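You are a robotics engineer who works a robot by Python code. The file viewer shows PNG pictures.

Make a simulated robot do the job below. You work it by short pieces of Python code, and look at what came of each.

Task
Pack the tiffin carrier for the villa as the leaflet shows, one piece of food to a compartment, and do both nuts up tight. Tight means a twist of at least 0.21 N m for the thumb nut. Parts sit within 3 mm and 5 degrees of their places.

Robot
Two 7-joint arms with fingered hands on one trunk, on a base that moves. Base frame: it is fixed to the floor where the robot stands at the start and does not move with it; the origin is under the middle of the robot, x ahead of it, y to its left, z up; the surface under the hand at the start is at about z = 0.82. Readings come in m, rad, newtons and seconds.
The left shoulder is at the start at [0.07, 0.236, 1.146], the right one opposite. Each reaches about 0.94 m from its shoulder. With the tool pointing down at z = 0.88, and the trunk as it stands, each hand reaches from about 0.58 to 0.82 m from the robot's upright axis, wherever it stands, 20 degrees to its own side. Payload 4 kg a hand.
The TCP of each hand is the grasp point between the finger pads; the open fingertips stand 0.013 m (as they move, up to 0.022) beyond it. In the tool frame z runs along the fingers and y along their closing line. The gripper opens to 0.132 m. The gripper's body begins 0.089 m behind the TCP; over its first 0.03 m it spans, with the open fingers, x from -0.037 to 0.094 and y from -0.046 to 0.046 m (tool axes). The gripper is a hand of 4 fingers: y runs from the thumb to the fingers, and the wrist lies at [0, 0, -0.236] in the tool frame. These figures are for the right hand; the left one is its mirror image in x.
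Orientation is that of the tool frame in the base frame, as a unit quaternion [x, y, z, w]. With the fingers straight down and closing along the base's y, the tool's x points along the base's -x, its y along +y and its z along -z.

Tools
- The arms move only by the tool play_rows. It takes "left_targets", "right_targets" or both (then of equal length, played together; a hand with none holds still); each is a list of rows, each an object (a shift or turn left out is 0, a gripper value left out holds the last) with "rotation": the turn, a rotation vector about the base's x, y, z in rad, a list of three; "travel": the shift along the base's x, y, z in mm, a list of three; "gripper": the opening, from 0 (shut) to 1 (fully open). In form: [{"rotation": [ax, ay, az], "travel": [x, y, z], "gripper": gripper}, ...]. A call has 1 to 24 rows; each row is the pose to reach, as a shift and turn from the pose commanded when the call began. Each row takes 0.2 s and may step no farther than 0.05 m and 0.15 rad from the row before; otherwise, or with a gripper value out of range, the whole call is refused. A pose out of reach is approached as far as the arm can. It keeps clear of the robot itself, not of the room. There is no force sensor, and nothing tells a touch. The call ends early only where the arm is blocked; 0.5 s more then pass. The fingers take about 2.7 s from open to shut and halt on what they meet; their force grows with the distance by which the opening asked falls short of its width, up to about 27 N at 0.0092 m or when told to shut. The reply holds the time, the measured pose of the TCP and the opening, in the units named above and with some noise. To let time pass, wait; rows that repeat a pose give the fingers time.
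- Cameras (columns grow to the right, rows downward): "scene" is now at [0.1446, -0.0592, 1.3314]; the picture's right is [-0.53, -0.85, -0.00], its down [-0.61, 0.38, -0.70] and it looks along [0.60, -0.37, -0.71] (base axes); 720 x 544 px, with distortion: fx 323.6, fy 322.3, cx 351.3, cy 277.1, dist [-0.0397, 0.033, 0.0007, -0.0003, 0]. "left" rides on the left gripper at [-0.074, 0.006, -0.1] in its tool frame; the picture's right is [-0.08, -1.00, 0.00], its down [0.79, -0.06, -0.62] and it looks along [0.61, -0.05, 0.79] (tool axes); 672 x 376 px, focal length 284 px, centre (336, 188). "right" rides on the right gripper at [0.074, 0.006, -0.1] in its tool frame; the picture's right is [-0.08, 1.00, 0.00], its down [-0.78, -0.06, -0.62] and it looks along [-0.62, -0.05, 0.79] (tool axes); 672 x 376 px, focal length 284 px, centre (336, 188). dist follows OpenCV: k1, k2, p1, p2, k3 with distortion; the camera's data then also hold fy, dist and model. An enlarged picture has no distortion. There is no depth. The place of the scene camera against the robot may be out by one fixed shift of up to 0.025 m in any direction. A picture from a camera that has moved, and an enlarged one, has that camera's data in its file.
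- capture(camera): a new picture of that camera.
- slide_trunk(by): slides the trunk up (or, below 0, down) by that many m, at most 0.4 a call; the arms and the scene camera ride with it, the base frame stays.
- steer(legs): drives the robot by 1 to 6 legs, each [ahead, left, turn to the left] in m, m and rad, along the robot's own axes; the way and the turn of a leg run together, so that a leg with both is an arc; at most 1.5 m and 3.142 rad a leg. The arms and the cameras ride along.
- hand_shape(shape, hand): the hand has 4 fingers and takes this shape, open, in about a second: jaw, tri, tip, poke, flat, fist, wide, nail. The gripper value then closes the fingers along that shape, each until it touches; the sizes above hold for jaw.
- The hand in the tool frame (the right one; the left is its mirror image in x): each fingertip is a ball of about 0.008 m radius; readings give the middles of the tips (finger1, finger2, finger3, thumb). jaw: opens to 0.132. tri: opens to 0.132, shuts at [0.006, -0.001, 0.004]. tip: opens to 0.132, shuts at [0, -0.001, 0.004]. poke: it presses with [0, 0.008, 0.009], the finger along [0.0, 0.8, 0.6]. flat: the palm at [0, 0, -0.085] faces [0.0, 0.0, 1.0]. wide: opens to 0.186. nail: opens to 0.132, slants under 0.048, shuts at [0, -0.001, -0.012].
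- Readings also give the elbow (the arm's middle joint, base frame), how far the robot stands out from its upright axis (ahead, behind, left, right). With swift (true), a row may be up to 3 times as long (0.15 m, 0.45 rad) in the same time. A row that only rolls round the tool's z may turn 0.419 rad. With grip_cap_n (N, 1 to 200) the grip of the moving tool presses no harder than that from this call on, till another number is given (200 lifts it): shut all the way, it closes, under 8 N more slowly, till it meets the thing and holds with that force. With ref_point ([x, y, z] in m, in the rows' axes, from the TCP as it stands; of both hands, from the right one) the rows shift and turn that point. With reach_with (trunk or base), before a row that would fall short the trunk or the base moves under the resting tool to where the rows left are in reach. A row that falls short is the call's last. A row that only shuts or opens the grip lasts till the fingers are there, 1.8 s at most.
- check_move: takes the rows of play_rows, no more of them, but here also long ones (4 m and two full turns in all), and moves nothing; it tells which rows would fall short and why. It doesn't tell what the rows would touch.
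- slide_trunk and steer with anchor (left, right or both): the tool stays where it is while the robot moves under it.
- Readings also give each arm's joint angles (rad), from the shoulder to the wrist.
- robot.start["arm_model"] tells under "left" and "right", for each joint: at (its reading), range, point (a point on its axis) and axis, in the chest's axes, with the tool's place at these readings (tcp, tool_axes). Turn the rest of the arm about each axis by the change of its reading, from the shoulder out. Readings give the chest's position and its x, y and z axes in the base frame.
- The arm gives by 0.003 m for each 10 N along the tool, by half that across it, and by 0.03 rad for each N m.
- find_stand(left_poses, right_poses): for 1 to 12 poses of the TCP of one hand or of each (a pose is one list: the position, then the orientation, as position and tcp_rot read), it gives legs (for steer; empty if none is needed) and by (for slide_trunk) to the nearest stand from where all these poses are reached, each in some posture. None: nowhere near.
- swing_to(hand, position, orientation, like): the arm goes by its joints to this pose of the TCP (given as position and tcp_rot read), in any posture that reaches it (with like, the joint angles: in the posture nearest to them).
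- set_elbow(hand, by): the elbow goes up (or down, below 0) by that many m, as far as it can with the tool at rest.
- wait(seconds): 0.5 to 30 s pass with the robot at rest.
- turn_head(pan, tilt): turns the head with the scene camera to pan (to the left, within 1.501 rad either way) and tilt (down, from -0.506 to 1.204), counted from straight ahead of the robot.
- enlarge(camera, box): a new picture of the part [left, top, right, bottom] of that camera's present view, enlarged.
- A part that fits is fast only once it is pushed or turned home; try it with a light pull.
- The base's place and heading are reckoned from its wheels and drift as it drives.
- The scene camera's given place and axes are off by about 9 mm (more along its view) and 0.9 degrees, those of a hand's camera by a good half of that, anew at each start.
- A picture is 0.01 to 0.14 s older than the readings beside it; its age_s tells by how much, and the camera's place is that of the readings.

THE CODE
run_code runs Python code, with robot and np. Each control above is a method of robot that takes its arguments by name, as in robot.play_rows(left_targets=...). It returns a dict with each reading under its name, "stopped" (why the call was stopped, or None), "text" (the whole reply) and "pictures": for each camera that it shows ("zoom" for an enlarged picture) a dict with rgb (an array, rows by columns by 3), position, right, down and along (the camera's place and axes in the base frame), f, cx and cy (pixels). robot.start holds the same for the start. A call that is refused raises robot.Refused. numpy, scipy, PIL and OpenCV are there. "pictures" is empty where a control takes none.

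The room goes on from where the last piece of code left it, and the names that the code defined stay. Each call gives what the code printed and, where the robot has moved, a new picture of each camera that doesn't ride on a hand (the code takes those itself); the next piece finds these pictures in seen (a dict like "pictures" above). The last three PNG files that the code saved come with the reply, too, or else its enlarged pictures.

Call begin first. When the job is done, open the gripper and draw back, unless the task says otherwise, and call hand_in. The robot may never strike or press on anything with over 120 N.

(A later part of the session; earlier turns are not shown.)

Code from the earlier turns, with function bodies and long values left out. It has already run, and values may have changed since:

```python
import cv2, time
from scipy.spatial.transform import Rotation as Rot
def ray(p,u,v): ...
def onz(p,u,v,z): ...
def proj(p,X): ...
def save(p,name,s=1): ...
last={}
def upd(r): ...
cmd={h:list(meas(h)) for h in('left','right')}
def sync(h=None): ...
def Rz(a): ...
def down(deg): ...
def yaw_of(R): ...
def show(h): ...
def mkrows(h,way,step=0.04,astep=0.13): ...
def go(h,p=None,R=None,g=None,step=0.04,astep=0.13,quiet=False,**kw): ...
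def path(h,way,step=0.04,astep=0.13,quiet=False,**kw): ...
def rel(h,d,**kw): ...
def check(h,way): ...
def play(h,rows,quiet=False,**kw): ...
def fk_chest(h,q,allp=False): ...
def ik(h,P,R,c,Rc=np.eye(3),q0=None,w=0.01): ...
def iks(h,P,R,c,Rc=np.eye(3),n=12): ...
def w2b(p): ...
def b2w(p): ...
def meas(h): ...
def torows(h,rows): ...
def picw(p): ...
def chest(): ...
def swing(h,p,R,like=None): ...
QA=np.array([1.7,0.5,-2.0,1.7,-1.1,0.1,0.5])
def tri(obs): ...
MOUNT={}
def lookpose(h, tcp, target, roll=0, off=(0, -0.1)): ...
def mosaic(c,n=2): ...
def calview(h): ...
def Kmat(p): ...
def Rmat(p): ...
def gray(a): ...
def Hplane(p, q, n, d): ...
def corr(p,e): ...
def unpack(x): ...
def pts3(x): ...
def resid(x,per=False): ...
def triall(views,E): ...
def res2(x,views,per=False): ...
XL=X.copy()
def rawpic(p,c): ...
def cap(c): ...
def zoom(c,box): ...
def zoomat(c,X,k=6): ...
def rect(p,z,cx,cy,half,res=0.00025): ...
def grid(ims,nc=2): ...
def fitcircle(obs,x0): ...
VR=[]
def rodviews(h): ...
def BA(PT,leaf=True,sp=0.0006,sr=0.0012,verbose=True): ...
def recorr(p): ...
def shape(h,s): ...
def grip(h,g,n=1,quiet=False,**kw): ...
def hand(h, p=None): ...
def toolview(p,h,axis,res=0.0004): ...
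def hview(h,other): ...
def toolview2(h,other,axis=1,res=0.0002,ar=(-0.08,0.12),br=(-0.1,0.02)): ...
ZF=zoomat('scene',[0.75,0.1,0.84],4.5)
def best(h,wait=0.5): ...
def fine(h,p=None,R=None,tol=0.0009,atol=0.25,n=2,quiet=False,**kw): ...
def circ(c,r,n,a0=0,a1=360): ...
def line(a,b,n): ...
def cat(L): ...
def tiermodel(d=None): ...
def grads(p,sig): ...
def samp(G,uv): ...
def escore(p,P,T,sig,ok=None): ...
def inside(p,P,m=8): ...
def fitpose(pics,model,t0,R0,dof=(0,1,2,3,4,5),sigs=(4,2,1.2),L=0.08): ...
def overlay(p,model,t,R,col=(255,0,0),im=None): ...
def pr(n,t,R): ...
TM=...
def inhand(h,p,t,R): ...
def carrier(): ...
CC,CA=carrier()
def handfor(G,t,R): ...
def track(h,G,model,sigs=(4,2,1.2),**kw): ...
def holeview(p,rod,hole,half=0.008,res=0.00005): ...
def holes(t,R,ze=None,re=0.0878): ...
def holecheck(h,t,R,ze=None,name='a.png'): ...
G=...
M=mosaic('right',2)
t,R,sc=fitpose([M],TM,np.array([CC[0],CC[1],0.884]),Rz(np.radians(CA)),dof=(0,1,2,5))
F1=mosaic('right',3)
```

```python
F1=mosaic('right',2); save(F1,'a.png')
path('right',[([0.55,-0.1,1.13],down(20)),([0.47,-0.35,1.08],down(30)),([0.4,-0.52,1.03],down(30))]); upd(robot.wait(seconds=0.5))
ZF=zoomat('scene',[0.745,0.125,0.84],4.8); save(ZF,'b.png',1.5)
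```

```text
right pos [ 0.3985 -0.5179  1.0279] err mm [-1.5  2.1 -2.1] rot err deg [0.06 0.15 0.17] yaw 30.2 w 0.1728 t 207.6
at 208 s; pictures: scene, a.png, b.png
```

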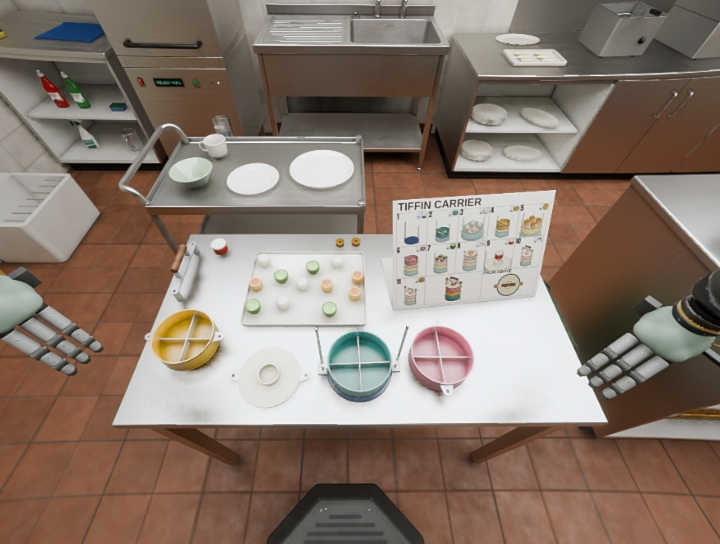

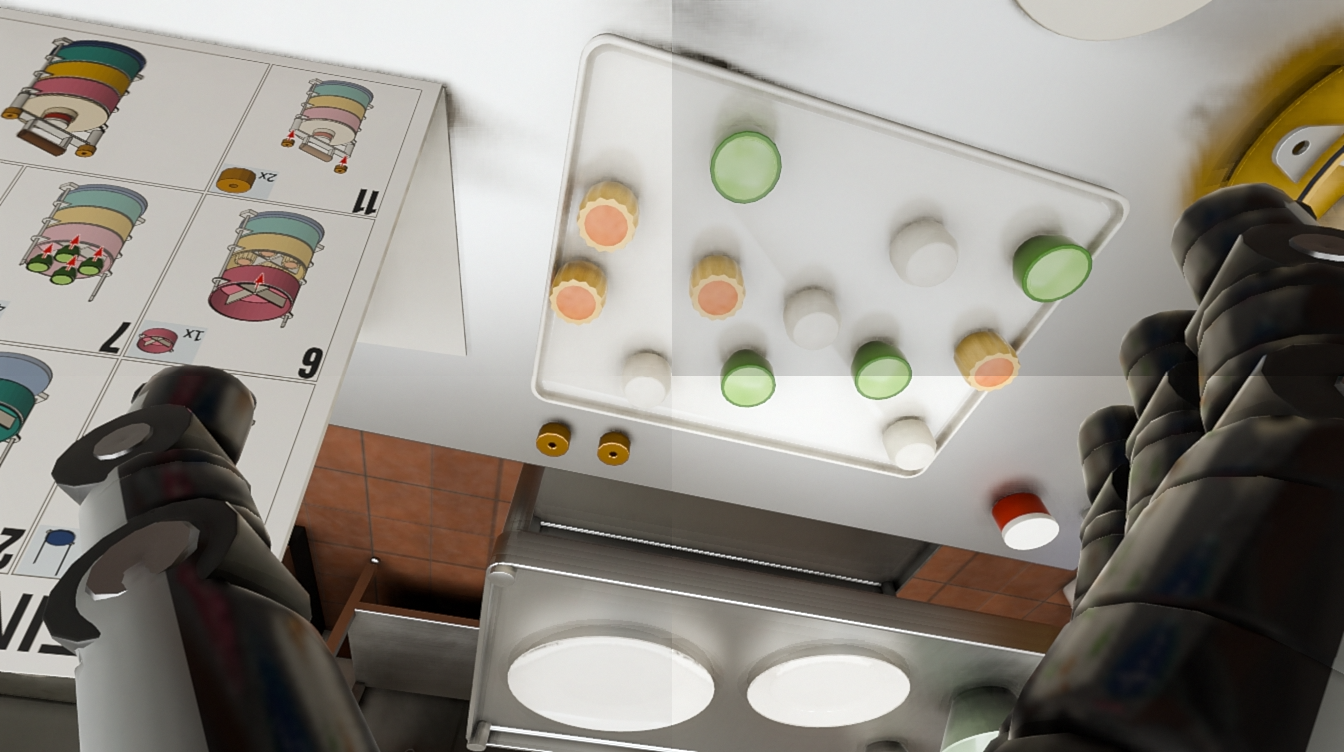

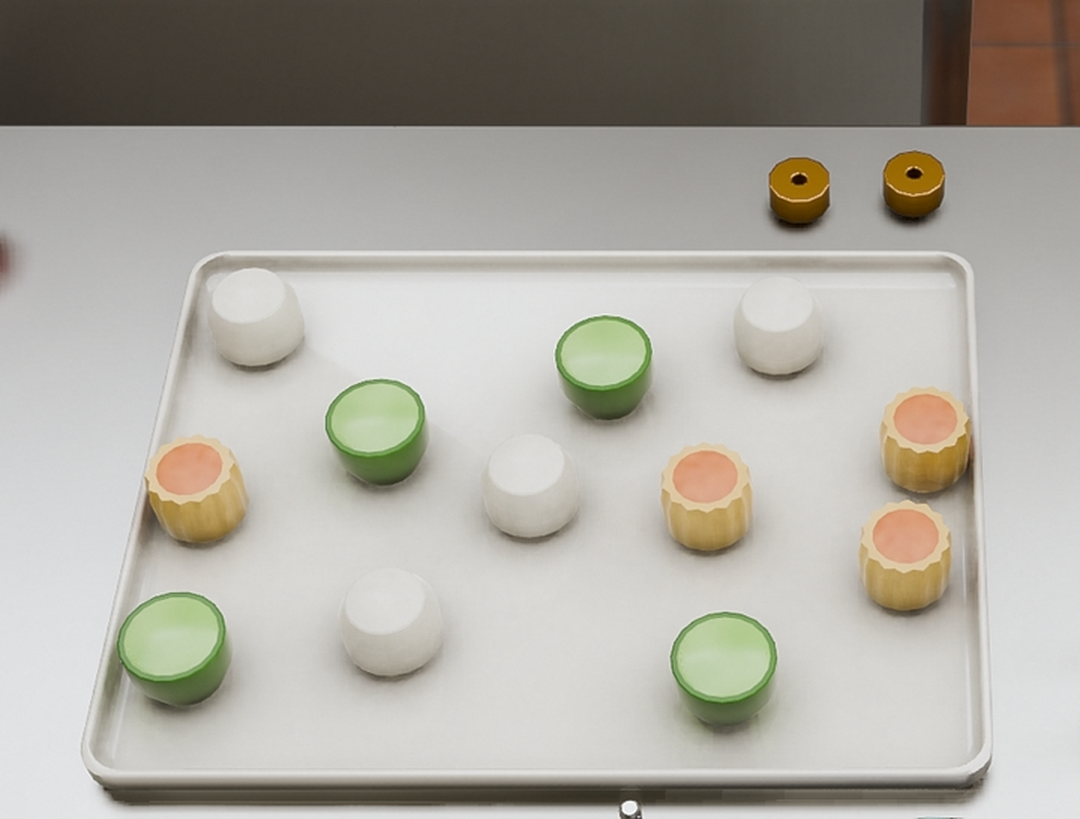

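```python
FP={'g1':((746,167),(724,657)),'g2':((748,383),(604,352)),'g3':((883,373),(375,416)),'g4':((1058,273),(172,637)),
'o1':((605,226),(904,534)),'o2':((575,301),(925,418)),'o3':((717,296),(705,475)),'o4':((994,372),(189,468)),
'w1':((928,263),(388,604)),'w2':((813,326),(527,467)),'w3':((645,387),(777,305)),'w4':((915,454),(248,296)),
'nutL':((613,454),(799,179)),'nutR':((552,445),(914,173))}
FOOD={}
for k,(a,b) in FP.items():
    X,e=tri([(F1,*a),(ZF,b[0]/1.5,b[1]/1.5)]); FOOD[k]=X; print(k,X,e[0].round(1))
print('tray', onz(ZF,540/1.5,770/1.5,0.828), tri([(F1,605,36),(ZF,980/1.5,767/1.5)]))
# leaflet, rectified
c0=XL.mean(0); U,Sv,Vt=np.linalg.svd(XL-c0); nL=Vt[2]*np.sign(-Vt[2][0]); eu=np.cross([0,0,1],nL); eu/=np.linalg.norm(eu); ev=np.cross(nL,eu)
def leaf(p,u0,u1,v0,v1,res):
    UU,VV=np.meshgrid(np.arange(u0,u1,res),np.arange(v1,v0,-res)); uv=proj(p,c0+UU.reshape(-1,1)*eu+VV.reshape(-1,1)*ev)-0.5
    return cv2.remap(p['rgb'],uv[:,0].reshape(UU.shape).astype(np.float32),uv[:,1].reshape(UU.shape).astype(np.float32),cv2.INTER_CUBIC)
print(eu,ev)
za=zoomat('right',c0+0.035*ev+0.02*eu,6); zb=zoomat('right',c0+0.035*ev+0.1*eu,6)
save(grid([leaf(za,-0.03,0.06,-0.01,0.09,0.00013),leaf(zb,0.05,0.14,-0.01,0.09,0.00013)]),'a.png')
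```

```text
g1 [0.6176 0.0449 0.8559] 0.2
g2 [0.7617 0.0989 0.8561] 1.4
g3 [0.7293 0.1884 0.8537] 2.3
g4 [0.627  0.2517 0.8542] 0.1
o1 [ 0.6706 -0.0228  0.8596] 0.2
o2 [ 0.7184 -0.0311  0.8707] 0.1
o3 [0.6964 0.0543 0.8617] 0.8
o4 [0.7035 0.2583 0.8564] 0.4
w1 [0.6436 0.1735 0.8515] 0.1
w2 [0.7069 0.1257 0.8513] 1.4
w3 [0.7791 0.028  0.8651] 1.8
w4 [0.7938 0.2503 0.8538] 1.1
nutL [0.882  0.0224 0.8332] 0.4
nutR [ 0.8923 -0.0294  0.8269] 0.2
tray [0.5854 0.1135 0.828 ] (array([ 0.58  , -0.0466,  0.8394]), array([3.4201, 3.4201]))
[ 0.1083 -0.9941  0.    ] [0.4957 0.054  0.8668]
at 208 s; pictures: a.png
```

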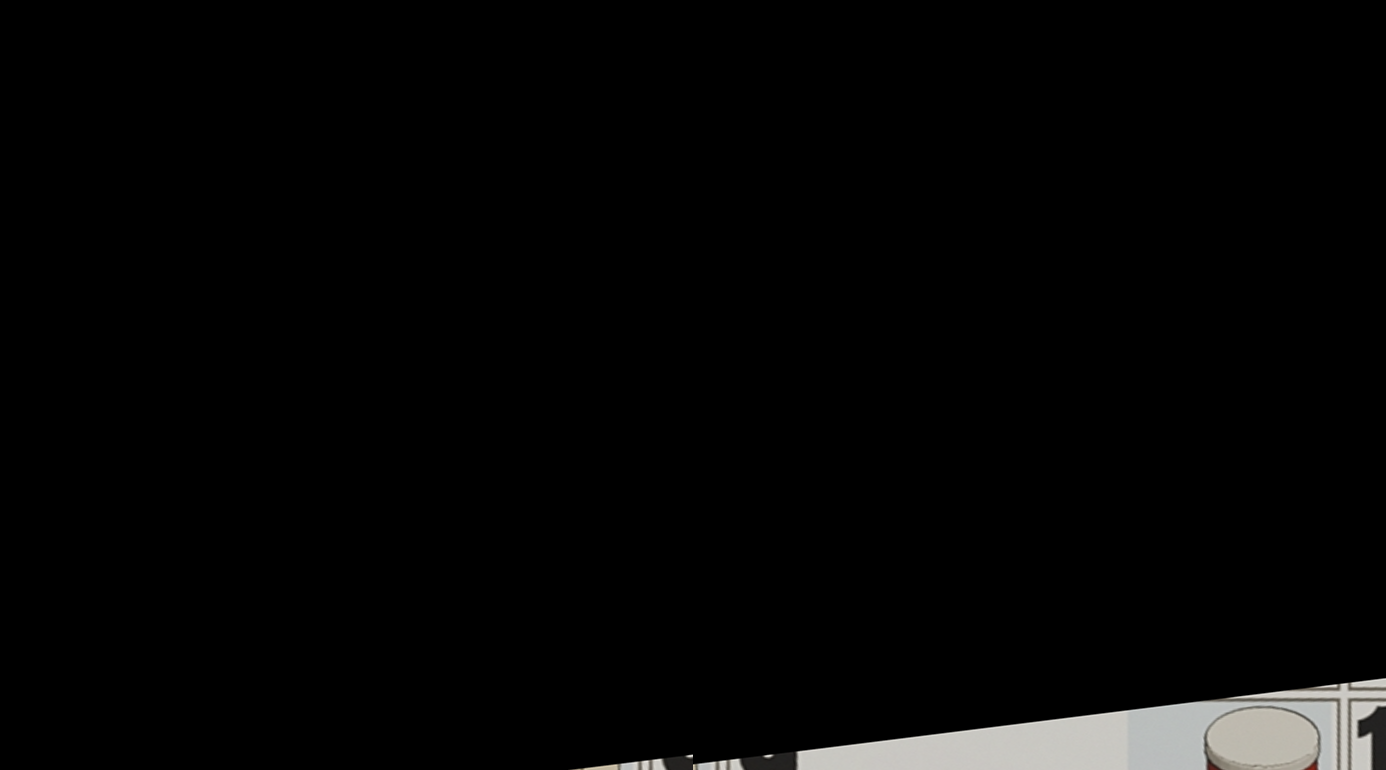

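```python
V2=recorr(VR[2]['full']); V1=recorr(VR[1]['full'])
save(V2['rgb'][:420,:600],'b.png',2)
za=zoomat('scene',c0+0.04*ev+0.02*eu,6)
save(grid([leaf(za,-0.03,0.06,-0.0,0.09,0.00013),leaf(za,0.12,0.21,-0.0,0.09,0.00013)]),'a.png')
```

```text
at 208 s; pictures: b.png, a.png
```

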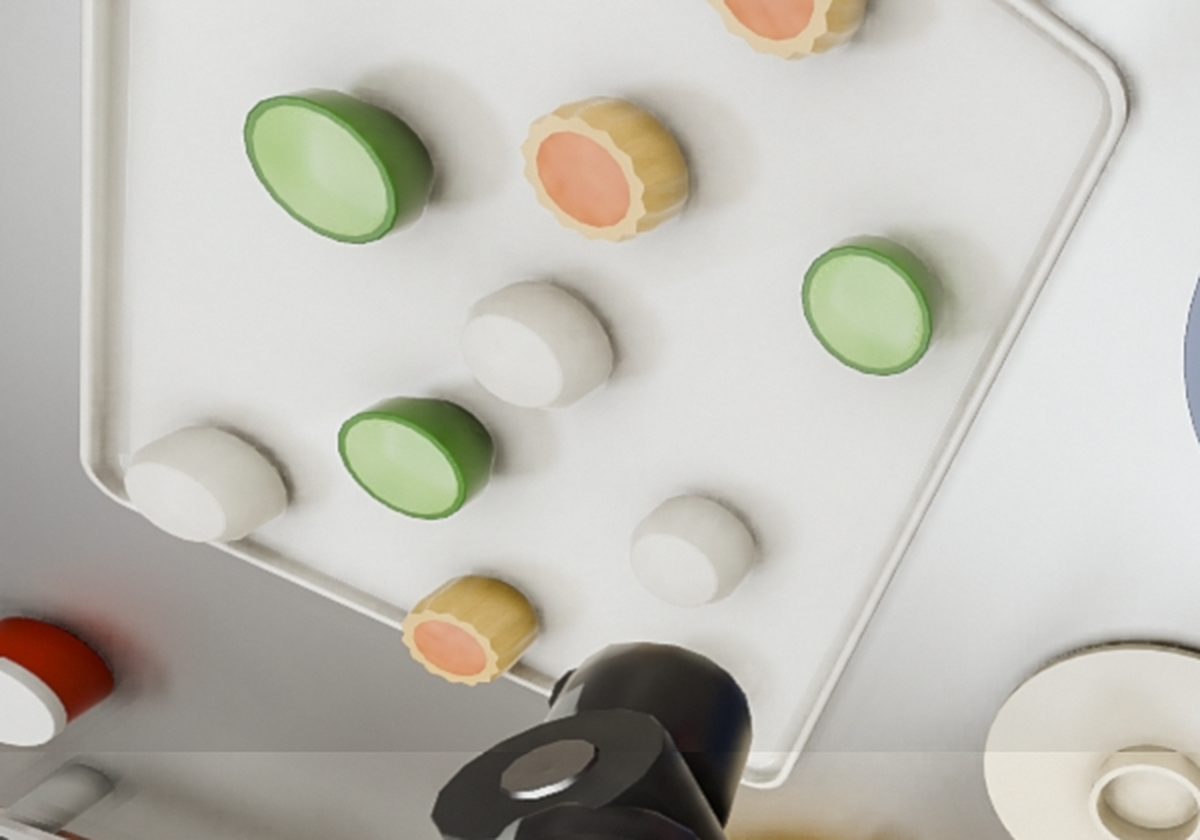

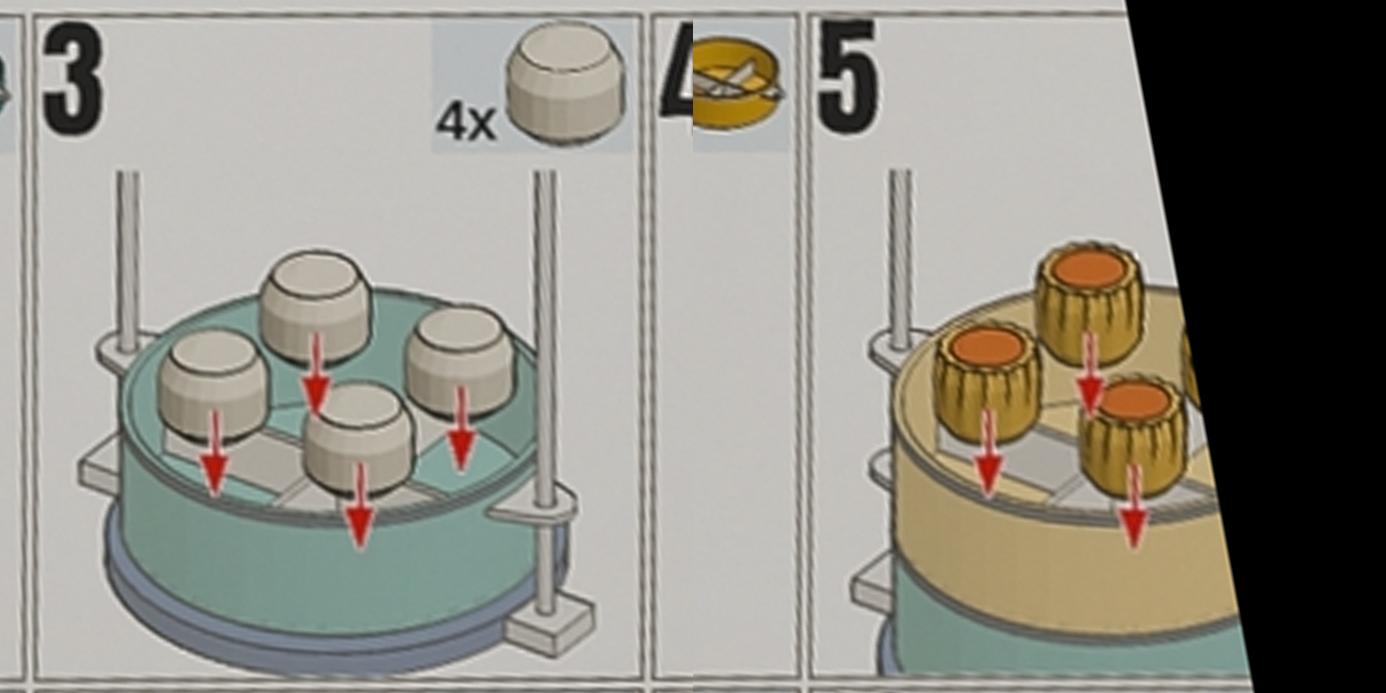

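```python
FP2={'g1':(866,310),'g2':(322,169),'g3':(401,464),'o3':(582,178),'o4':(449,648),'w1':(676,568),'w2':(513,360),'w4':(175,503)}
for k,c_ in FP2.items():
    a,b=FP[k]; X,e=tri([(F1,*a),(ZF,b[0]/1.5,b[1]/1.5),(V2,c_[0]/2,c_[1]/2)]); FOOD[k]=X; print(k,X,e.round(1))
tcp=[0.42,0.25,0.98]
c,Rc=chest()
R_=lookpose('left',tcp,np.array([0.68,0.15,0.84]),0,off=(0,-0.25)); q,e,mg=ik('left',tcp,R_,c,Rc,q0=last['left_joint angles'],w=0.03); print(tcp,R_.as_matrix().T,e,mg,q, tcp+R_.apply(MOUNT['left'][0]))
w=[([0.42,0.4,1.08],None),(tcp,R_)]
t=check('left',w); print(t)
```

```text
g1 [0.6198 0.0454 0.8516] [1.1 0.4 0.6]
g2 [0.7663 0.1002 0.8506] [1.8 1.3 0.6]
g3 [0.7323 0.1899 0.8505] [2.9 1.8 1.2]
o3 [0.7006 0.0552 0.8555] [1.3 0.8 0.6]
o4 [0.7043 0.2588 0.8555] [0.6 0.3 0.4]
w1 [0.6432 0.1732 0.8528] [0.5 0.3 0.7]
w2 [0.707  0.1258 0.8523] [2.1 0.8 1.4]
w4 [0.7949 0.2508 0.8531] [1.5 0.7 0.8]
[0.42, 0.25, 0.98] [[ 0.7379 -0.0399  0.6738]
 [-0.2634 -0.9361  0.233 ]
 [ 0.6215 -0.3494 -0.7012]] 0.0002801933465551579 0.25097701720221766 [ 0.1087  1.3973 -1.0244  2.2623  0.0446 -0.4778 -0.1759] [0.3017 0.2823 1.0017]
every row is in reach
left fingertips at the last pose, as now bent (base frame): [[0.413, -0.182, 0.98], [0.43, -0.188, 0.995], [0.446, -0.193, 1.011], [0.504, -0.062, 0.961]]
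at 208 s; pictures: scene
```

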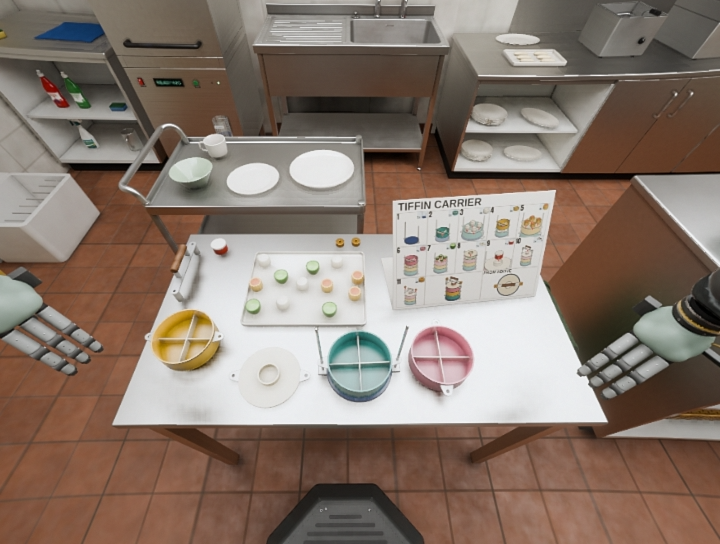

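```python
path('left',w); upd(robot.wait(seconds=0.6))
LF=mosaic('left',2); save(LF,'b.png')
def sideview(p,X,half=0.03,z0=0.81,z1=0.87,res=0.00015):
    d=X[:2]-p['position'][:2]; d/=np.linalg.norm(d); e=np.array([d[1],-d[0],0])
    a=np.arange(-half,half,res); b=np.arange(z1,z0,-res); Aa,Bz=np.meshgrid(a,b)
    P=np.array([X[0],X[1],0])+Aa.reshape(-1,1)*e+Bz.reshape(-1,1)*[0,0,1]; uv=proj(p,P)-0.5
    im=cv2.remap(p['rgb'],uv[:,0].reshape(Aa.shape).astype(np.float32),uv[:,1].reshape(Aa.shape).astype(np.float32),cv2.INTER_CUBIC); ov=im.copy()
    for k in np.arange(-np.floor(half*100),half*100+.1):
        x=int(round((k*0.01+half)/res)); cv2.line(ov,(x,0),(x,im.shape[0]),(255,0,0) if k else (0,0,255),1)
    for k in np.arange(np.ceil(z0*100),z1*100+.1):
        y=int(round((z1-k*0.01)/res)); cv2.line(ov,(0,y),(im.shape[1],y),(255,0,0),1); cv2.putText(im,str(int(k*10)),(2,y),0,0.4,(0,0,255),1)
    return cv2.addWeighted(im,0.7,ov,0.3,0)
save(grid([sideview(zoomat('left',FOOD[k]-[0,0,0.012],6),FOOD[k]) for k in('w1','g4','o3')],3),'a.png')
```

```text
left pos [0.419  0.2521 0.9825] err mm [-1.   2.1  2.5] rot err deg [-0.11  0.26  0.1 ] yaw 164.4 w 0.132 t 210.5
at 211 s; pictures: scene, b.png, a.png
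```

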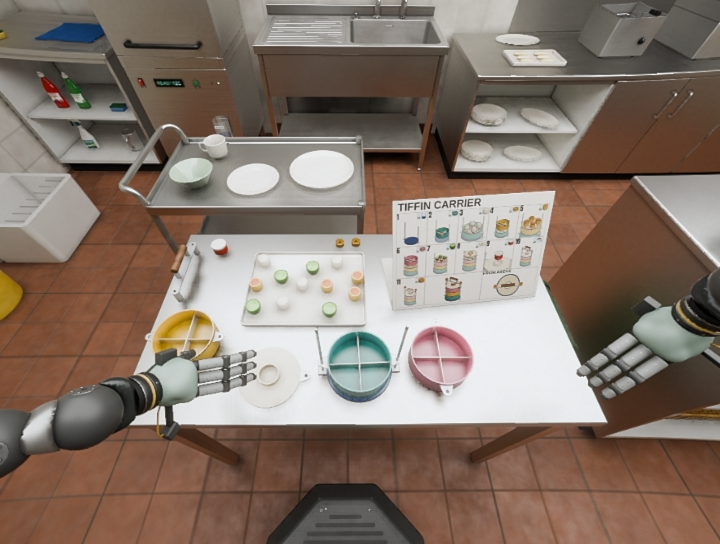

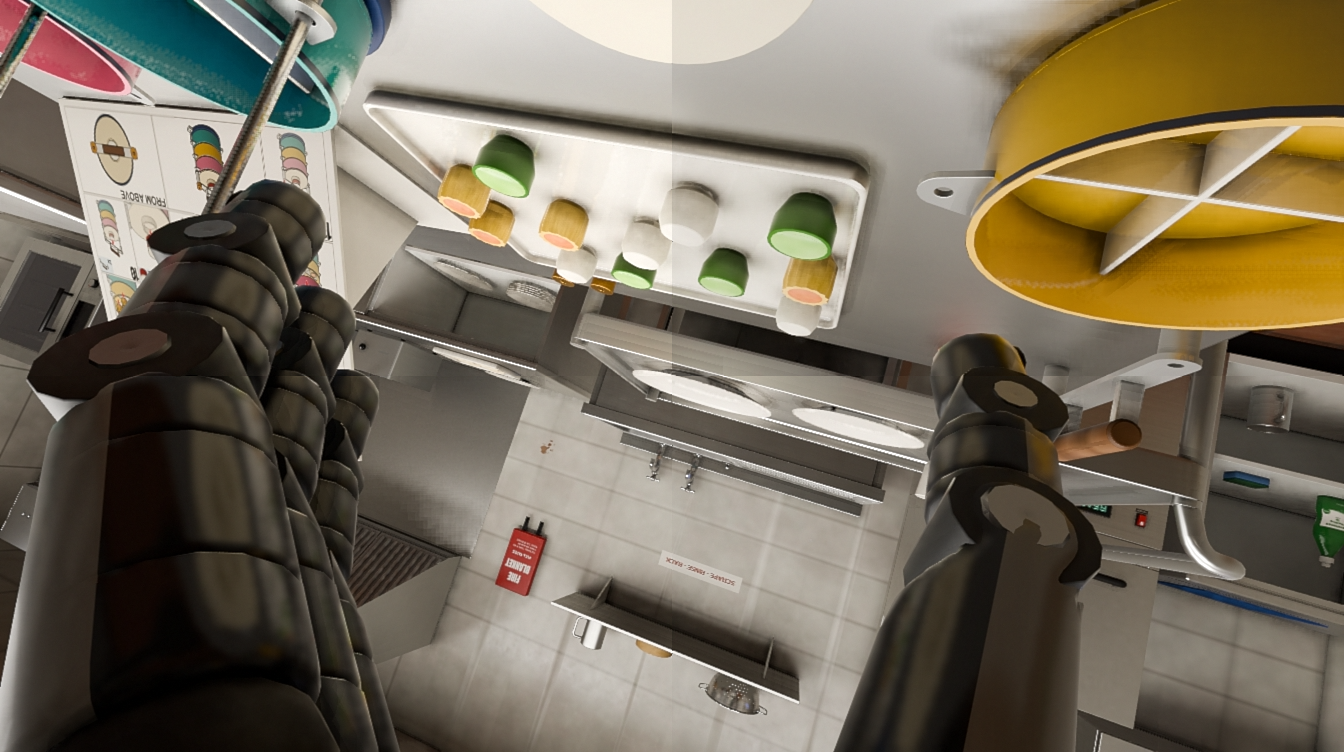

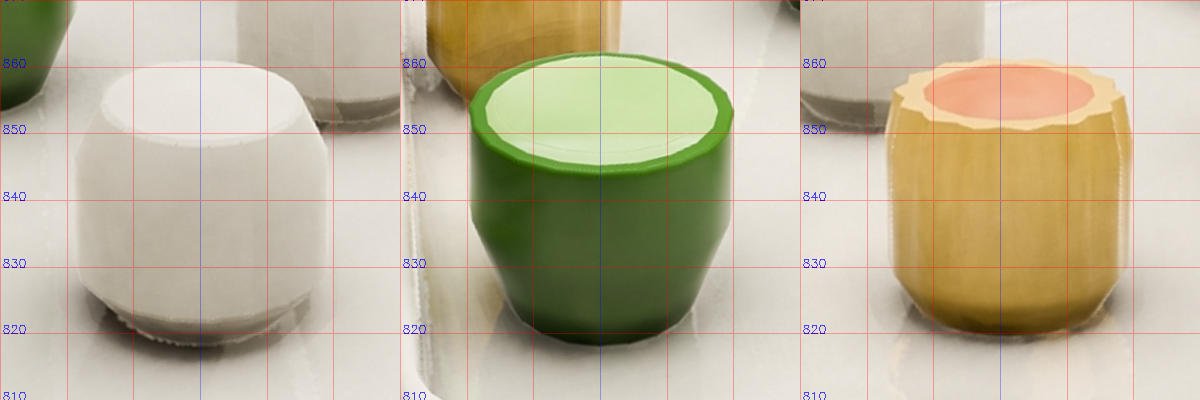

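```python
def seg(a,b,r0,r1=None,n=7):
    r1=r0 if r1 is None else r1; a=np.array(a,float); b=np.array(b,float); s=np.linspace(0,1,n)[:,None]
    return np.c_[a+(b-a)*s,r0+(r1-r0)*s]
def handsph(h,w):  # mm; tip shape at opening w (mm)
    d=(w-39)/2
    F=[(0,27.5+d,5.3),(0,43+0.85*d,-9.5-0.2*d),(0,52+0.6*d,-42),(0,33,-89)]
    T=[(0,-29.5-d,3.8),(0,-37.5-0.75*d,-13.5),(0,-54.5-0.5*d,-44.5),(0,-29,-89)]
    L=[seg(F[0],F[1],8,8.5),seg(F[1],F[2],8.5,9.5),seg(F[2],F[3],9.5,10),seg(T[0],T[1],8.7,10),seg(T[1],T[2],10,11),seg(T[2],T[3],11)]
    for x in(23,-23):
        U=[(x,101,-11),(x,85.5,-24),(x,63,-50),(x,31,-89)]
        L+=[seg(U[0],U[1],8.5),seg(U[1],U[2],9,9.5),seg(U[2],U[3],9.5,10)]
    for x in(-12,12): L.append(seg((x,-18,-112),(x,20,-112),28,n=4))
    L+=[seg((0,0,-140),(0,0,-190),32,n=4),seg((0,0,-220),(0,0,-240),40,n=2),seg((-48,0,-110),(-48,0,-130),11,n=3),seg((45,6,-118),(80,6,-118),7),seg((84,6,-118),(88,6,-122),17,n=2)]
    S=np.concatenate(L)
    if h=='left': S[:,0]*=-1
    return S
def sdf_tier(P,rodtop=155,foods=()):  # mm, origin rim centre, x along ears
    r=np.hypot(P[:,0],P[:,1]); z=P[:,2]
    wall=np.hypot(np.maximum(np.abs(r-73.3)-1.7,0),np.maximum(z,0))
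    out=[wall]
    for a in(0,1): out.append(np.sqrt(np.maximum(np.abs(P[:,a])-1.4,0)**2+np.maximum(z+22.4,0)**2+np.maximum(np.abs(P[:,1-a])-72,0)**2))
    dr=np.hypot(np.abs(P[:,0])-88,P[:,1])
    out.append(np.hypot(np.maximum(dr-3,0),np.maximum(z-rodtop,0)))
    out.append(np.hypot(np.maximum(dr-13,0),np.maximum(np.abs(z+10.5)-1.5,0)))
    return np.array(out)
def placepose(alpha,dyaw,lean,roll,hball,rr=43):
    # in tier frame (ears along x). alpha in (45,135,..). fingers point away from the nearer rod
    e=np.array([np.cos(np.radians(alpha)),np.sin(np.radians(alpha)),0]); f=np.array([-e[1],e[0],0]); s=1
    if f[0]*e[0]>0: f=-f; s=-1
    yaw=np.degrees(np.arctan2(f[1],f[0]))-90+s*dyaw
    R=down(yaw)*Rot.from_rotvec([0,np.radians(lean)*s,0])*Rot.from_rotvec([np.radians(roll),0,0])
    B=e*rr+[0,0,-50+hball]
    return B-R.apply([0,-0.7,4.5]),R,yaw
def clear_place(h,alpha,dyaw,lean,roll,hball,w=45,rr=43,rodtop=155):
    t,R,_=placepose(alpha,dyaw,lean,roll,hball,rr); S=handsph(h,w); P=R.apply(S[:,:3])+t
    return (sdf_tier(P,rodtop)-S[:,3]).min(1)
for hb in(21,24,27,30,33):
    res=[]
    for dy in range(-20,21,5):
        for ln in range(-20,21,5):
            for ro in(-10,-5,0,5,10):
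                c_=clear_place('left',45,dy,ln,ro,hb); res.append((c_.min(),dy,ln,ro,np.round(c_,1)))
    res.sort(key=lambda a:-a[0]); print(hb,res[:2],' plain',np.round(clear_place('left',45,0,0,0,hb),1))
print(placepose(45,0,10,0,27)[1].apply([0,0,-1]))
S=cap('scene'); print('base front',[onz(S,360,484,z) for z in(0.1,0.2,0.3)])
```

```text
21 [(np.float64(-6.143686059475989), 0, 0, -5, array([-4.8, -4.3, -6.1,  4.6,  2.1])), (np.float64(-6.183669673558866), 0, 5, 0, array([-5.1, -6.2, -4.1,  2.5,  3.7]))]  plain [-3.4 -6.6 -4.5  6.4  5.2]
24 [(np.float64(-4.433596708649436), 0, 5, 0, array([-3.9, -4.4, -3.2,  2.5,  4.9])), (np.float64(-4.691861846824716), 0, 0, 0, array([-2.4, -4.7, -3.5,  6.4,  6.1]))]  plain [-2.4 -4.7 -3.5  6.4  6.1]
27 [(np.float64(-3.1194626351263492), 0, 0, 0, array([-2. , -3.1, -2.5,  6.4,  7.5])), (np.float64(-3.13560993821499), 5, -10, -5, array([-2.3, -3.1, -2.3,  7.8,  4.1]))]  plain [-2.  -3.1 -2.5  6.4  7.5]
30 [(np.float64(-1.4642786972774635), 5, -10, -5, array([-1.4, -1.5, -0.7,  7.8,  5.5])), (np.float64(-1.480918940613713), 0, 0, 0, array([-1.2, -1.4, -1.5,  6.4,  8.5]))]  plain [-1.2 -1.4 -1.5  6.4  8.5]
33 [(np.float64(0.7132066310341152), 5, -15, -5, array([ 1. ,  0.7,  0.8, 11.1,  7.1])), (np.float64(0.6144979316606882), 5, -20, -5, array([ 1.3,  0.6,  0.7, 13.9,  7.7]))]  plain [-0.7  0.3  0.2  6.4  9.6]
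[0.1228 0.1228 0.9848]
base front [array([ 0.2716, -0.0519,  0.1   ]), array([ 0.2643, -0.049 ,  0.2   ]), array([ 0.257, -0.046,  0.3  ])]
at 211 s; pictures: none, as the robot has not moved
```

```python
path('left',[([0.42,0.4,1.08],down(150)),([0.40,0.5,1.08],down(150))])
def seetier(z0,c='scene',xy=None,a=None,sigs=(6,3,1.2),k=6,dof=(0,1,2,5)):
    xy=CC[:2] if xy is None else xy; a=CA if a is None else a
    Z=zoomat(c,[xy[0],xy[1],z0-0.01],k); t,R,sc=fitpose([Z],TM,np.array([xy[0],xy[1],z0]),Rz(np.radians(a)),dof=dof,sigs=sigs); pr('tier(%s) sc %.0f'%(c,sc),t,R); return t,R,Z
upd(robot.wait(seconds=0.5)); tb,Rb,_=seetier(0.8845)
r=upd(robot.steer(legs=[[0.12,0,0]])); print(r['stopped'],last['robot x, y, heading'])
r=upd(robot.slide_trunk(by=-0.06)); upd(robot.wait(seconds=0.6))
for h in('left','right'): cmd[h]=list(best(h,0))
ta,Ra,Z=seetier(0.8845,k=5.5,sigs=(10,5,2,1.2)); save(overlay(Z,TM,ta,Ra),'a.png')
print(chest()[0])
```

```text
left pos [0.3978 0.5005 1.0814] err mm [-2.2  0.5  1.4] rot err deg [-0.13 -0.1   0.29] yaw 150.3 w 0.132 t 213.5
tier(scene) sc 2089 [459.86 -32.32 886.74] rotvec deg [ 0.    0.   92.36]
None [0.1096, -0.2873, -0.267]
tier(scene) sc 1237 [457.61 -33.45 885.34] rotvec deg [ 0.    0.   92.33]
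[0.1242 0.0015 1.3672]
at 218 s; pictures: scene, a.png
```

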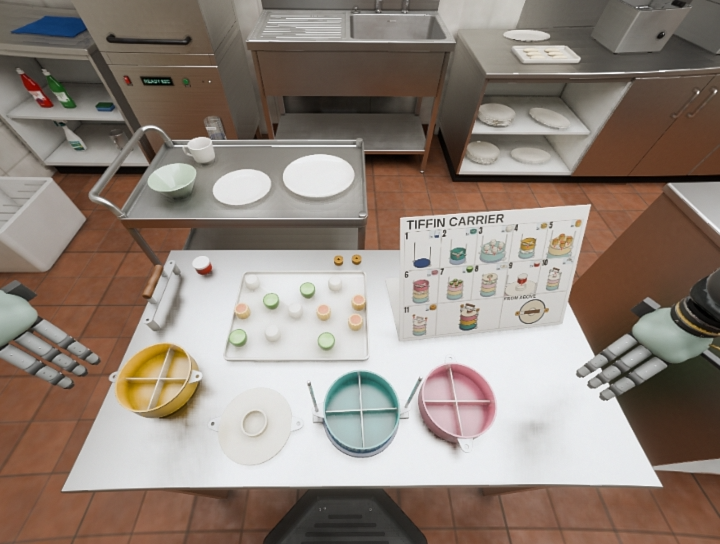

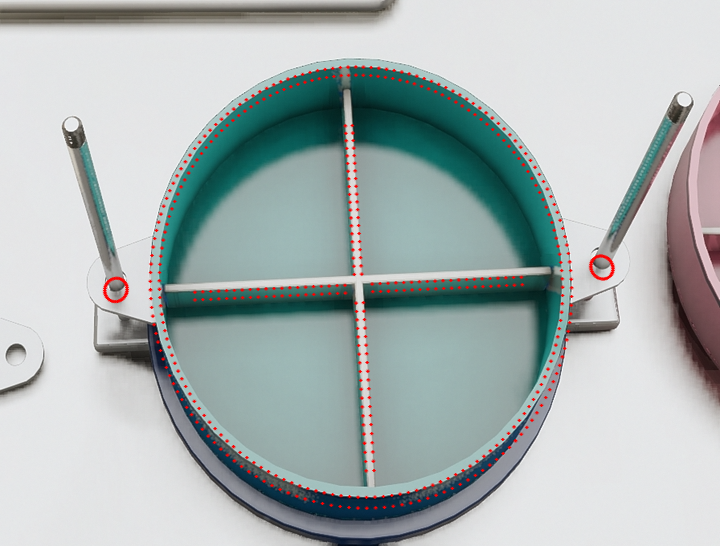

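```python
def search(pics,model,t0,R0,rng=0.005,st=0.001,angs=(0,),sig=2):
    P,T=model; bestv=None
    for a in angs:
        R=Rz(np.radians(a))*R0; PP=R.apply(P); TT=R.apply(T); oks=[inside(p,PP+t0) for p in pics]
        for dx in np.arange(-rng,rng+1e-9,st):
            for dy in np.arange(-rng,rng+1e-9,st):
                t=t0+[dx,dy,0]; v=sum(escore(p,PP+t,TT,sig,ok) for p,ok in zip(pics,oks))
                if bestv is None or v>bestv[0]: bestv=(v,t,R)
    return bestv[1],bestv[2]
def seetier(z0,c='scene',xy=None,a=None,k=5.5,dof=(0,1,2,5),rng=0.005,angs=(0,)):
    xy=CC[:2] if xy is None else xy; a=CA if a is None else a
    Z=zoomat(c,[xy[0],xy[1],z0-0.01],k); t,R=search([Z],TM,np.array([xy[0],xy[1],z0]),Rz(np.radians(a)),rng,angs=angs)
    t,R,sc=fitpose([Z],TM,t,R,dof=dof,sigs=(2,1.2)); pr('tier(%s) sc %.0f'%(c,sc),t,R); return t,R,Z
ta,Ra,Z=seetier(0.8845)
ZH={'w':0.854,'g':0.852,'o':0.856}; RF={'w':19,'g':20,'o':18.5}
for k,(a,b) in FP.items():
    if k[0] in ZH: FOOD[k]=(onz(ZF,b[0]/1.5,b[1]/1.5,ZH[k[0]])+onz(F1,*a,ZH[k[0]]))/2
ONTRAY=[k for k in FOOD if k[0] in ZH]
def sdf_leaf(P): # mm
    Q=P/1000-c0; u=Q@eu; v=Q@ev; n=Q@nL
    return 1000*np.sqrt(np.maximum(np.maximum(-0.215-u,u-0.215),0)**2+np.maximum(np.maximum(-0.19-v,v-0.125),0)**2+np.maximum(np.abs(n+0.002)-0.003,0)**2)
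def pickpose(k,yaw,hb,lean=0):
    R=down(yaw)*Rot.from_rotvec([0,np.radians(lean),0]); B=np.array([FOOD[k][0],FOOD[k][1],0.824+hb/1000])
    return B-R.apply([0,-0.0007,0.0045]),R
def clear_pick(h,k,yaw,hb,w=50,lean=0):
    t,R=pickpose(k,yaw,hb,lean); S=handsph(h,w); P=R.apply(S[:,:3])+t*1000; m=[(sdf_leaf(P)-S[:,3]).min()]
    for j in ONTRAY:
        if j==k: continue
        F=FOOD[j]*1000; d=np.hypot(np.maximum(np.hypot(P[:,0]-F[0],P[:,1]-F[1])-RF[j[0]],0),np.maximum(P[:,2]-F[2],0)); m.append((d-S[:,3]).min())
    return min(m)
c,Rc=chest()
for k in('w1','w2','w3','w4'):
    print(k,FOOD[k],' '.join('%d:%.0f'%(y,clear_pick('left',k,y,22)) for y in range(-60,261,15)))
    q,e,mg=ik('left',pickpose(k,135,22)[0],down(135),c,Rc,q0=QA,w=0.03); print('   ',e,mg,q)
for al in(45,135,225,315):
    t,R,yaw=placepose(al,0,0,0,29); t=Rz(np.radians(CA)).apply(t/1000)+ta; R=Rz(np.radians(CA))*R
    for z in(t[2],1.08):
        q,e,mg=ik('left',[t[0],t[1],z],R,c,Rc,q0=np.r_[QA[:6],np.radians((yaw_of(R)+70)%360-70-90)],w=0.03); print(al,'yaw %.0f'%yaw_of(R),t,'%.3f %.2f'%(e,mg),np.round(q,2))
```

```text
tier(scene) sc 2076 [460.57 -33.3  886.53] rotvec deg [ 0.   0.  92.3]
w1 [0.6423 0.1724 0.854 ] -60:-2 -45:-3 -30:-3 -15:-3 0:1 15:3 30:2 45:12 60:12 75:17 90:22 105:21 120:25 135:24 150:4 165:5 180:2 195:1 210:4 225:2 240:2 255:3
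    0.00024392678805668707 0.3692283067987925 [ 1.3811  0.4988 -1.9445  1.494  -1.0969 -0.1322  0.2111]
w2 [0.7053 0.1248 0.854 ] -60:16 -45:6 -30:-1 -15:-1 0:3 15:4 30:4 45:2 60:-1 75:-1 90:4 105:6 120:1 135:2 150:1 165:-1 180:-2 195:3 210:-0 225:2 240:-4 255:-4
    0.00030773975293066195 0.3530751863504731 [ 1.3747  0.2709 -1.9389  1.1409 -1.113  -0.0041  0.1206]
w3 [0.7882 0.029  0.854 ] -60:19 -45:16 -30:19 -15:14 0:6 15:2 30:-0 45:3 60:-3 75:-2 90:-3 105:-1 120:-3 135:2 150:-3 165:6 180:11 195:8 210:9 225:15 240:23 255:23
    0.0638271294559429 3.4412472871281352e-12 [ 1.3221 -0.2943 -2.5656  0.339  -0.859   0.6966  0.2565]
w4 [0.7936 0.25   0.854 ] -60:21 -45:19 -30:22 -15:29 0:38 15:48 30:37 45:18 60:-0 75:-3 90:-3 105:-3 120:1 135:3 150:1 165:9 180:22 195:29 210:47 225:36 240:28 255:22
    0.0015203938769785279 0.39649631068460245 [ 1.3473  0.1744 -2.1072  0.5075 -1.0696  0.3648 -0.2953]
45 yaw 137 [ 0.4285 -0.0046  0.87  ] 0.000 0.34 [ 1.44  0.04 -2.09  1.96 -1.12 -0.31  1.13]
45 yaw 137 [ 0.4285 -0.0046  0.87  ] 0.000 0.23 [ 2.08  0.08 -1.9   2.28 -1.03  0.21  1.43]
135 yaw 47 [ 0.4309 -0.0644  0.87  ] 0.001 0.29 [ 1.42 -0.11 -2.05  1.8  -1.15 -0.25 -0.43]
135 yaw 47 [ 0.4309 -0.0644  0.87  ] 0.000 0.32 [ 2.07 -0.08 -1.87  2.11 -1.03  0.26 -0.13]
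225 yaw -43 [ 0.4926 -0.062   0.87  ] 0.000 0.33 [ 1.45 -0.07 -2.05  1.66 -1.11 -0.16 -2.16]
225 yaw -43 [ 0.4926 -0.062   0.87  ] 0.000 0.36 [ 2.06 -0.04 -1.94  1.97 -1.03  0.31 -1.89]
315 yaw -133 [ 0.4903 -0.0022  0.87  ] 0.001 0.31 [ 1.41  0.12 -2.01  1.81 -1.16 -0.26  2.49]
315 yaw -133 [ 0.4903 -0.0022  0.87  ] 0.001 0.23 [ 2.02  0.14 -1.93  2.12 -1.1   0.24  2.78]
at 218 s; pictures: 526_zoom.png
```

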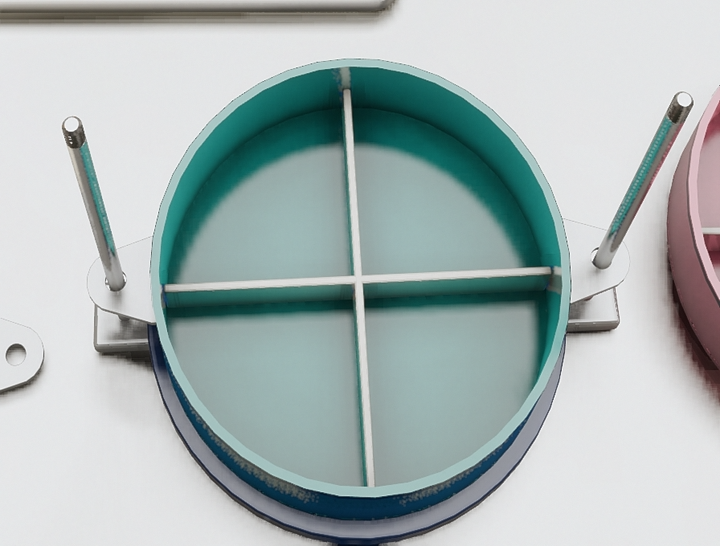

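```python
CC=np.array([ta[0]+0.0005,ta[1],1.0398]); 
shape('left','tip'); grip('left',50/132)
def yawpath(h,p0,y0,p1,y1,n=None):
    n=n or max(1,int(np.ceil(abs(y1-y0)/60)))
    return [(np.array(p0)+(np.array(p1)-np.array(p0))*i/n,down(y0+(y1-y0)*i/n)) for i in range(1,n+1)]
def cyaw(h):
    y=yaw_of(cmd[h][1]); lo=-80 if h=='left' else -100
    return (y-lo)%360+lo
def travel(h,p,yaw,**kw): return path(h,yawpath(h,cmd[h][0],cyaw(h),p,yaw),**kw)
p,R=pickpose('w1',115,22)
travel('left',[0.6,0.25,1.05],115); travel('left',p+[0,0,0.1],115)
fine('left',p+[0,0,0.035],R,n=1)
def foodmodel(kind):
    return cat([circ([0,0,0],r,48) for r in {'w':[0.0145],'g':[0.0197,0.0172],'o':[0.0128]}[kind]])
def seefood(h,k,X=None,rng=0.004,dof=(0,1),kz=3):
    X=FOOD[k] if X is None else X
    Z=zoomat(h,X,kz); md=foodmodel(k[0]); t,R=search([Z],md,X,Rot.identity(),rng,0.0007,sig=3); t,R,sc=fitpose([Z],md,t,R,dof=dof,sigs=(3,1.5))
    print('  food',k,np.round(t*1000,1),'d',np.round((t-X)*1000,1),'sc %.0f'%sc); return t,overlay(Z,md,t,R)
t,im=seefood('left','w1'); save(im,'a.png',1.5); save(cap('left'),'b.png',1.5)
```

```text
left tip 0.132 [[-0.0233, 0.1005, -0.0108], [0.0002, 0.0744, 0.005], [0.0229, 0.0991, -0.0101], [-0.0001, -0.0758, 0.0045]]
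left g 0.3787878787878788 w 0.0498 [[-0.0231, 0.1038, -0.0122], [0.0001, 0.0332, 0.0051], [0.0228, 0.104, -0.0135], [0.0003, -0.0334, 0.0034]]
left pos [0.5996 0.2509 1.0503] err mm [-0.4  0.9  0.3] rot err deg [ 0.2   0.16 -0.04] yaw 115.0 w 0.0499 t 223.7
left pos [0.6425 0.1728 0.9485] err mm [ 0.8  0.7 -2. ] rot err deg [ 0.2   0.16 -0.04] yaw 115.0 w 0.0499 t 225.0
left at [0.64   0.1727 0.8868] err [-1.7  0.6  1.3] [0.15 0.17 0.02] it 1
  food w1 [644.7 171.7 854. ] d [ 2.4 -0.7  0. ] sc 26
at 228 s; pictures: scene, a.png, b.png
```

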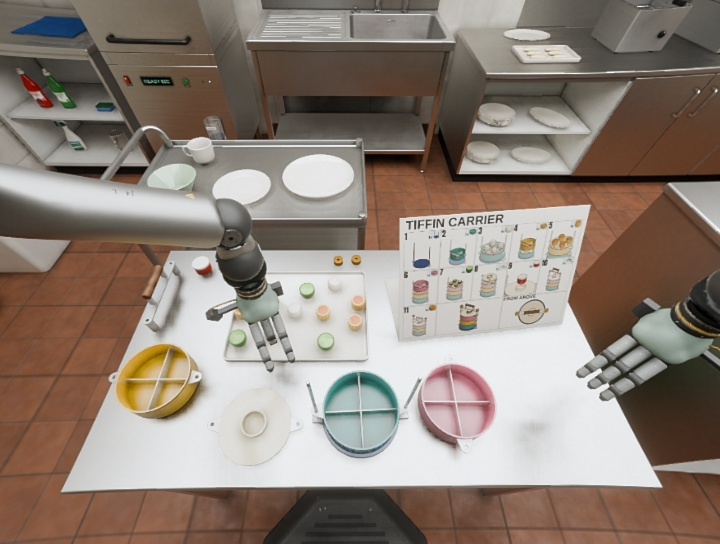

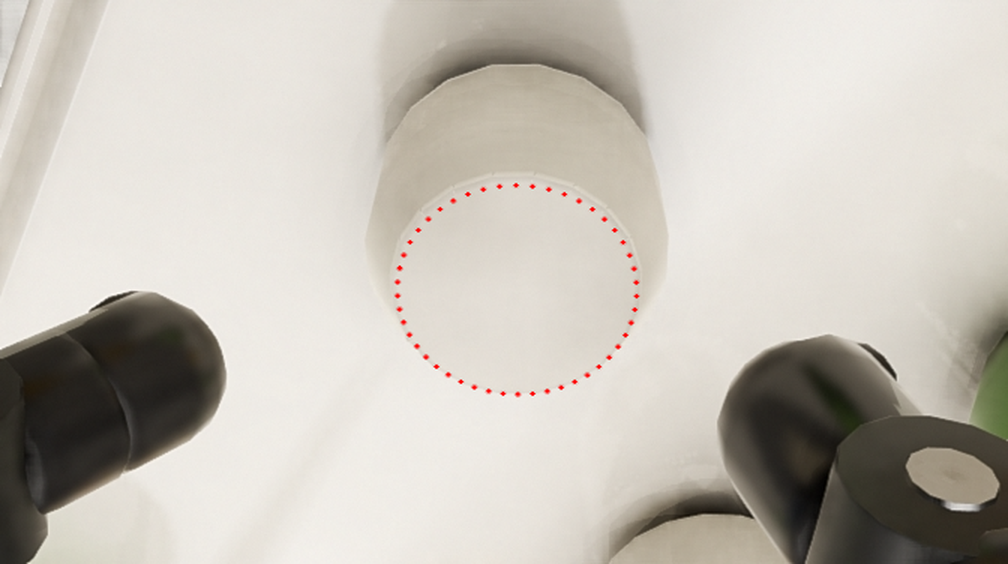

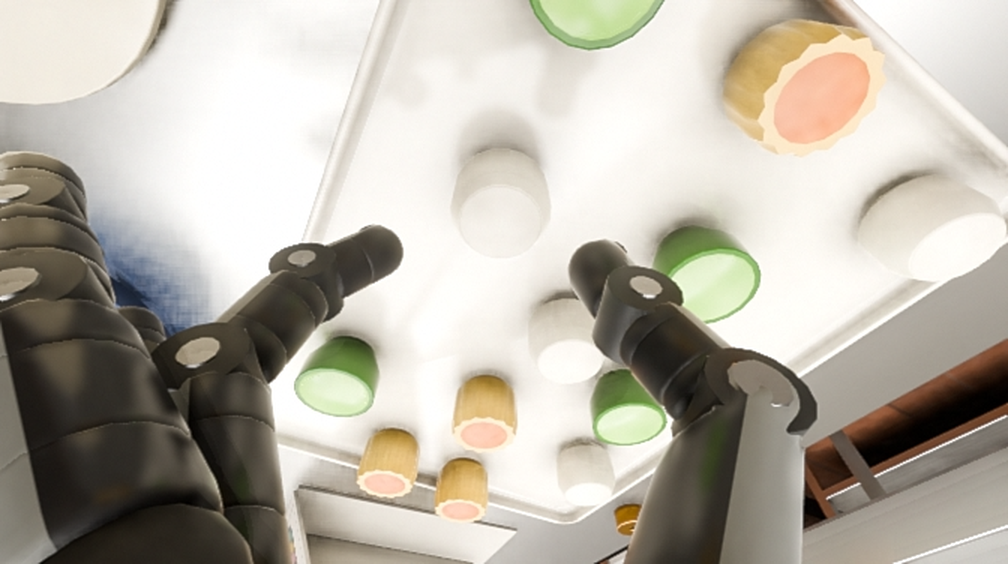

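```python
def foodmodel(kind):
    return cat([circ([0,0,0],r,48) for r in {'w':[0.015],'g':[0.0197,0.0172],'o':[0.0128]}[kind]])
t,im=seefood('left','w1',X=t); FOOD['w1']=t
p,R=pickpose('w1',115,21)
fine('left',p,R,n=1,step=0.012)
t,im0=seefood('left','w1')
grip('left',0.18,n=2,grip_cap_n=4)
t,im1=seefood('left','w1',X=t); Gf=inhand('left',cap('left'),t,Rot.identity()); print(Gf[0])
rel('left',[0,0,0.04],step=0.01); upd(robot.wait(seconds=0.5))
th,Rh=hand('left'); t,im2=seefood('left','w1',X=th+Rh.apply(Gf[0]),dof=(0,1,2)); print(last['left_grip_width'],last['left_fingertips'])
save(grid([im0,im1,im2,cap('left')]),'a.png')
```

```text
food w1 [644.3 171.8 854. ] d [-0.4  0.   0. ] sc 33
left at [0.6429 0.1713 0.8496] err [-0.7 -0.2  0.1] [-0.22  0.17 -0.04] it 1
  food w1 [644.4 171.8 854. ] d [0.1 0.  0. ] sc 44
left g 0.18 w 0.0327 [[-0.0228, 0.0931, -0.0043], [-0.0003, 0.0238, 0.0045], [0.0231, 0.0924, -0.0044], [-0.0002, -0.0258, 0.0047]]
  food w1 [642.1 170.7 854. ] d [-2.3 -1.1  0. ] sc 59
[ 0.0002  0.0009 -0.0044]
left pos [0.6429 0.1721 0.8906] err mm [-0.8  0.6  1.1] rot err deg [-0.37  0.3  -0.04] yaw 115.0 w 0.0324 t 233.8
  food w1 [641.9 172.  895.1] d [-0.6  1.2  1.3] sc 91
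0.0324 [[-0.0227, 0.0905, -0.0016], [0.0003, 0.0255, 0.0053], [0.0229, 0.0899, -0.0017], [-0.0002, -0.0258, 0.0047]]
at 234 s; pictures: scene, a.png
```

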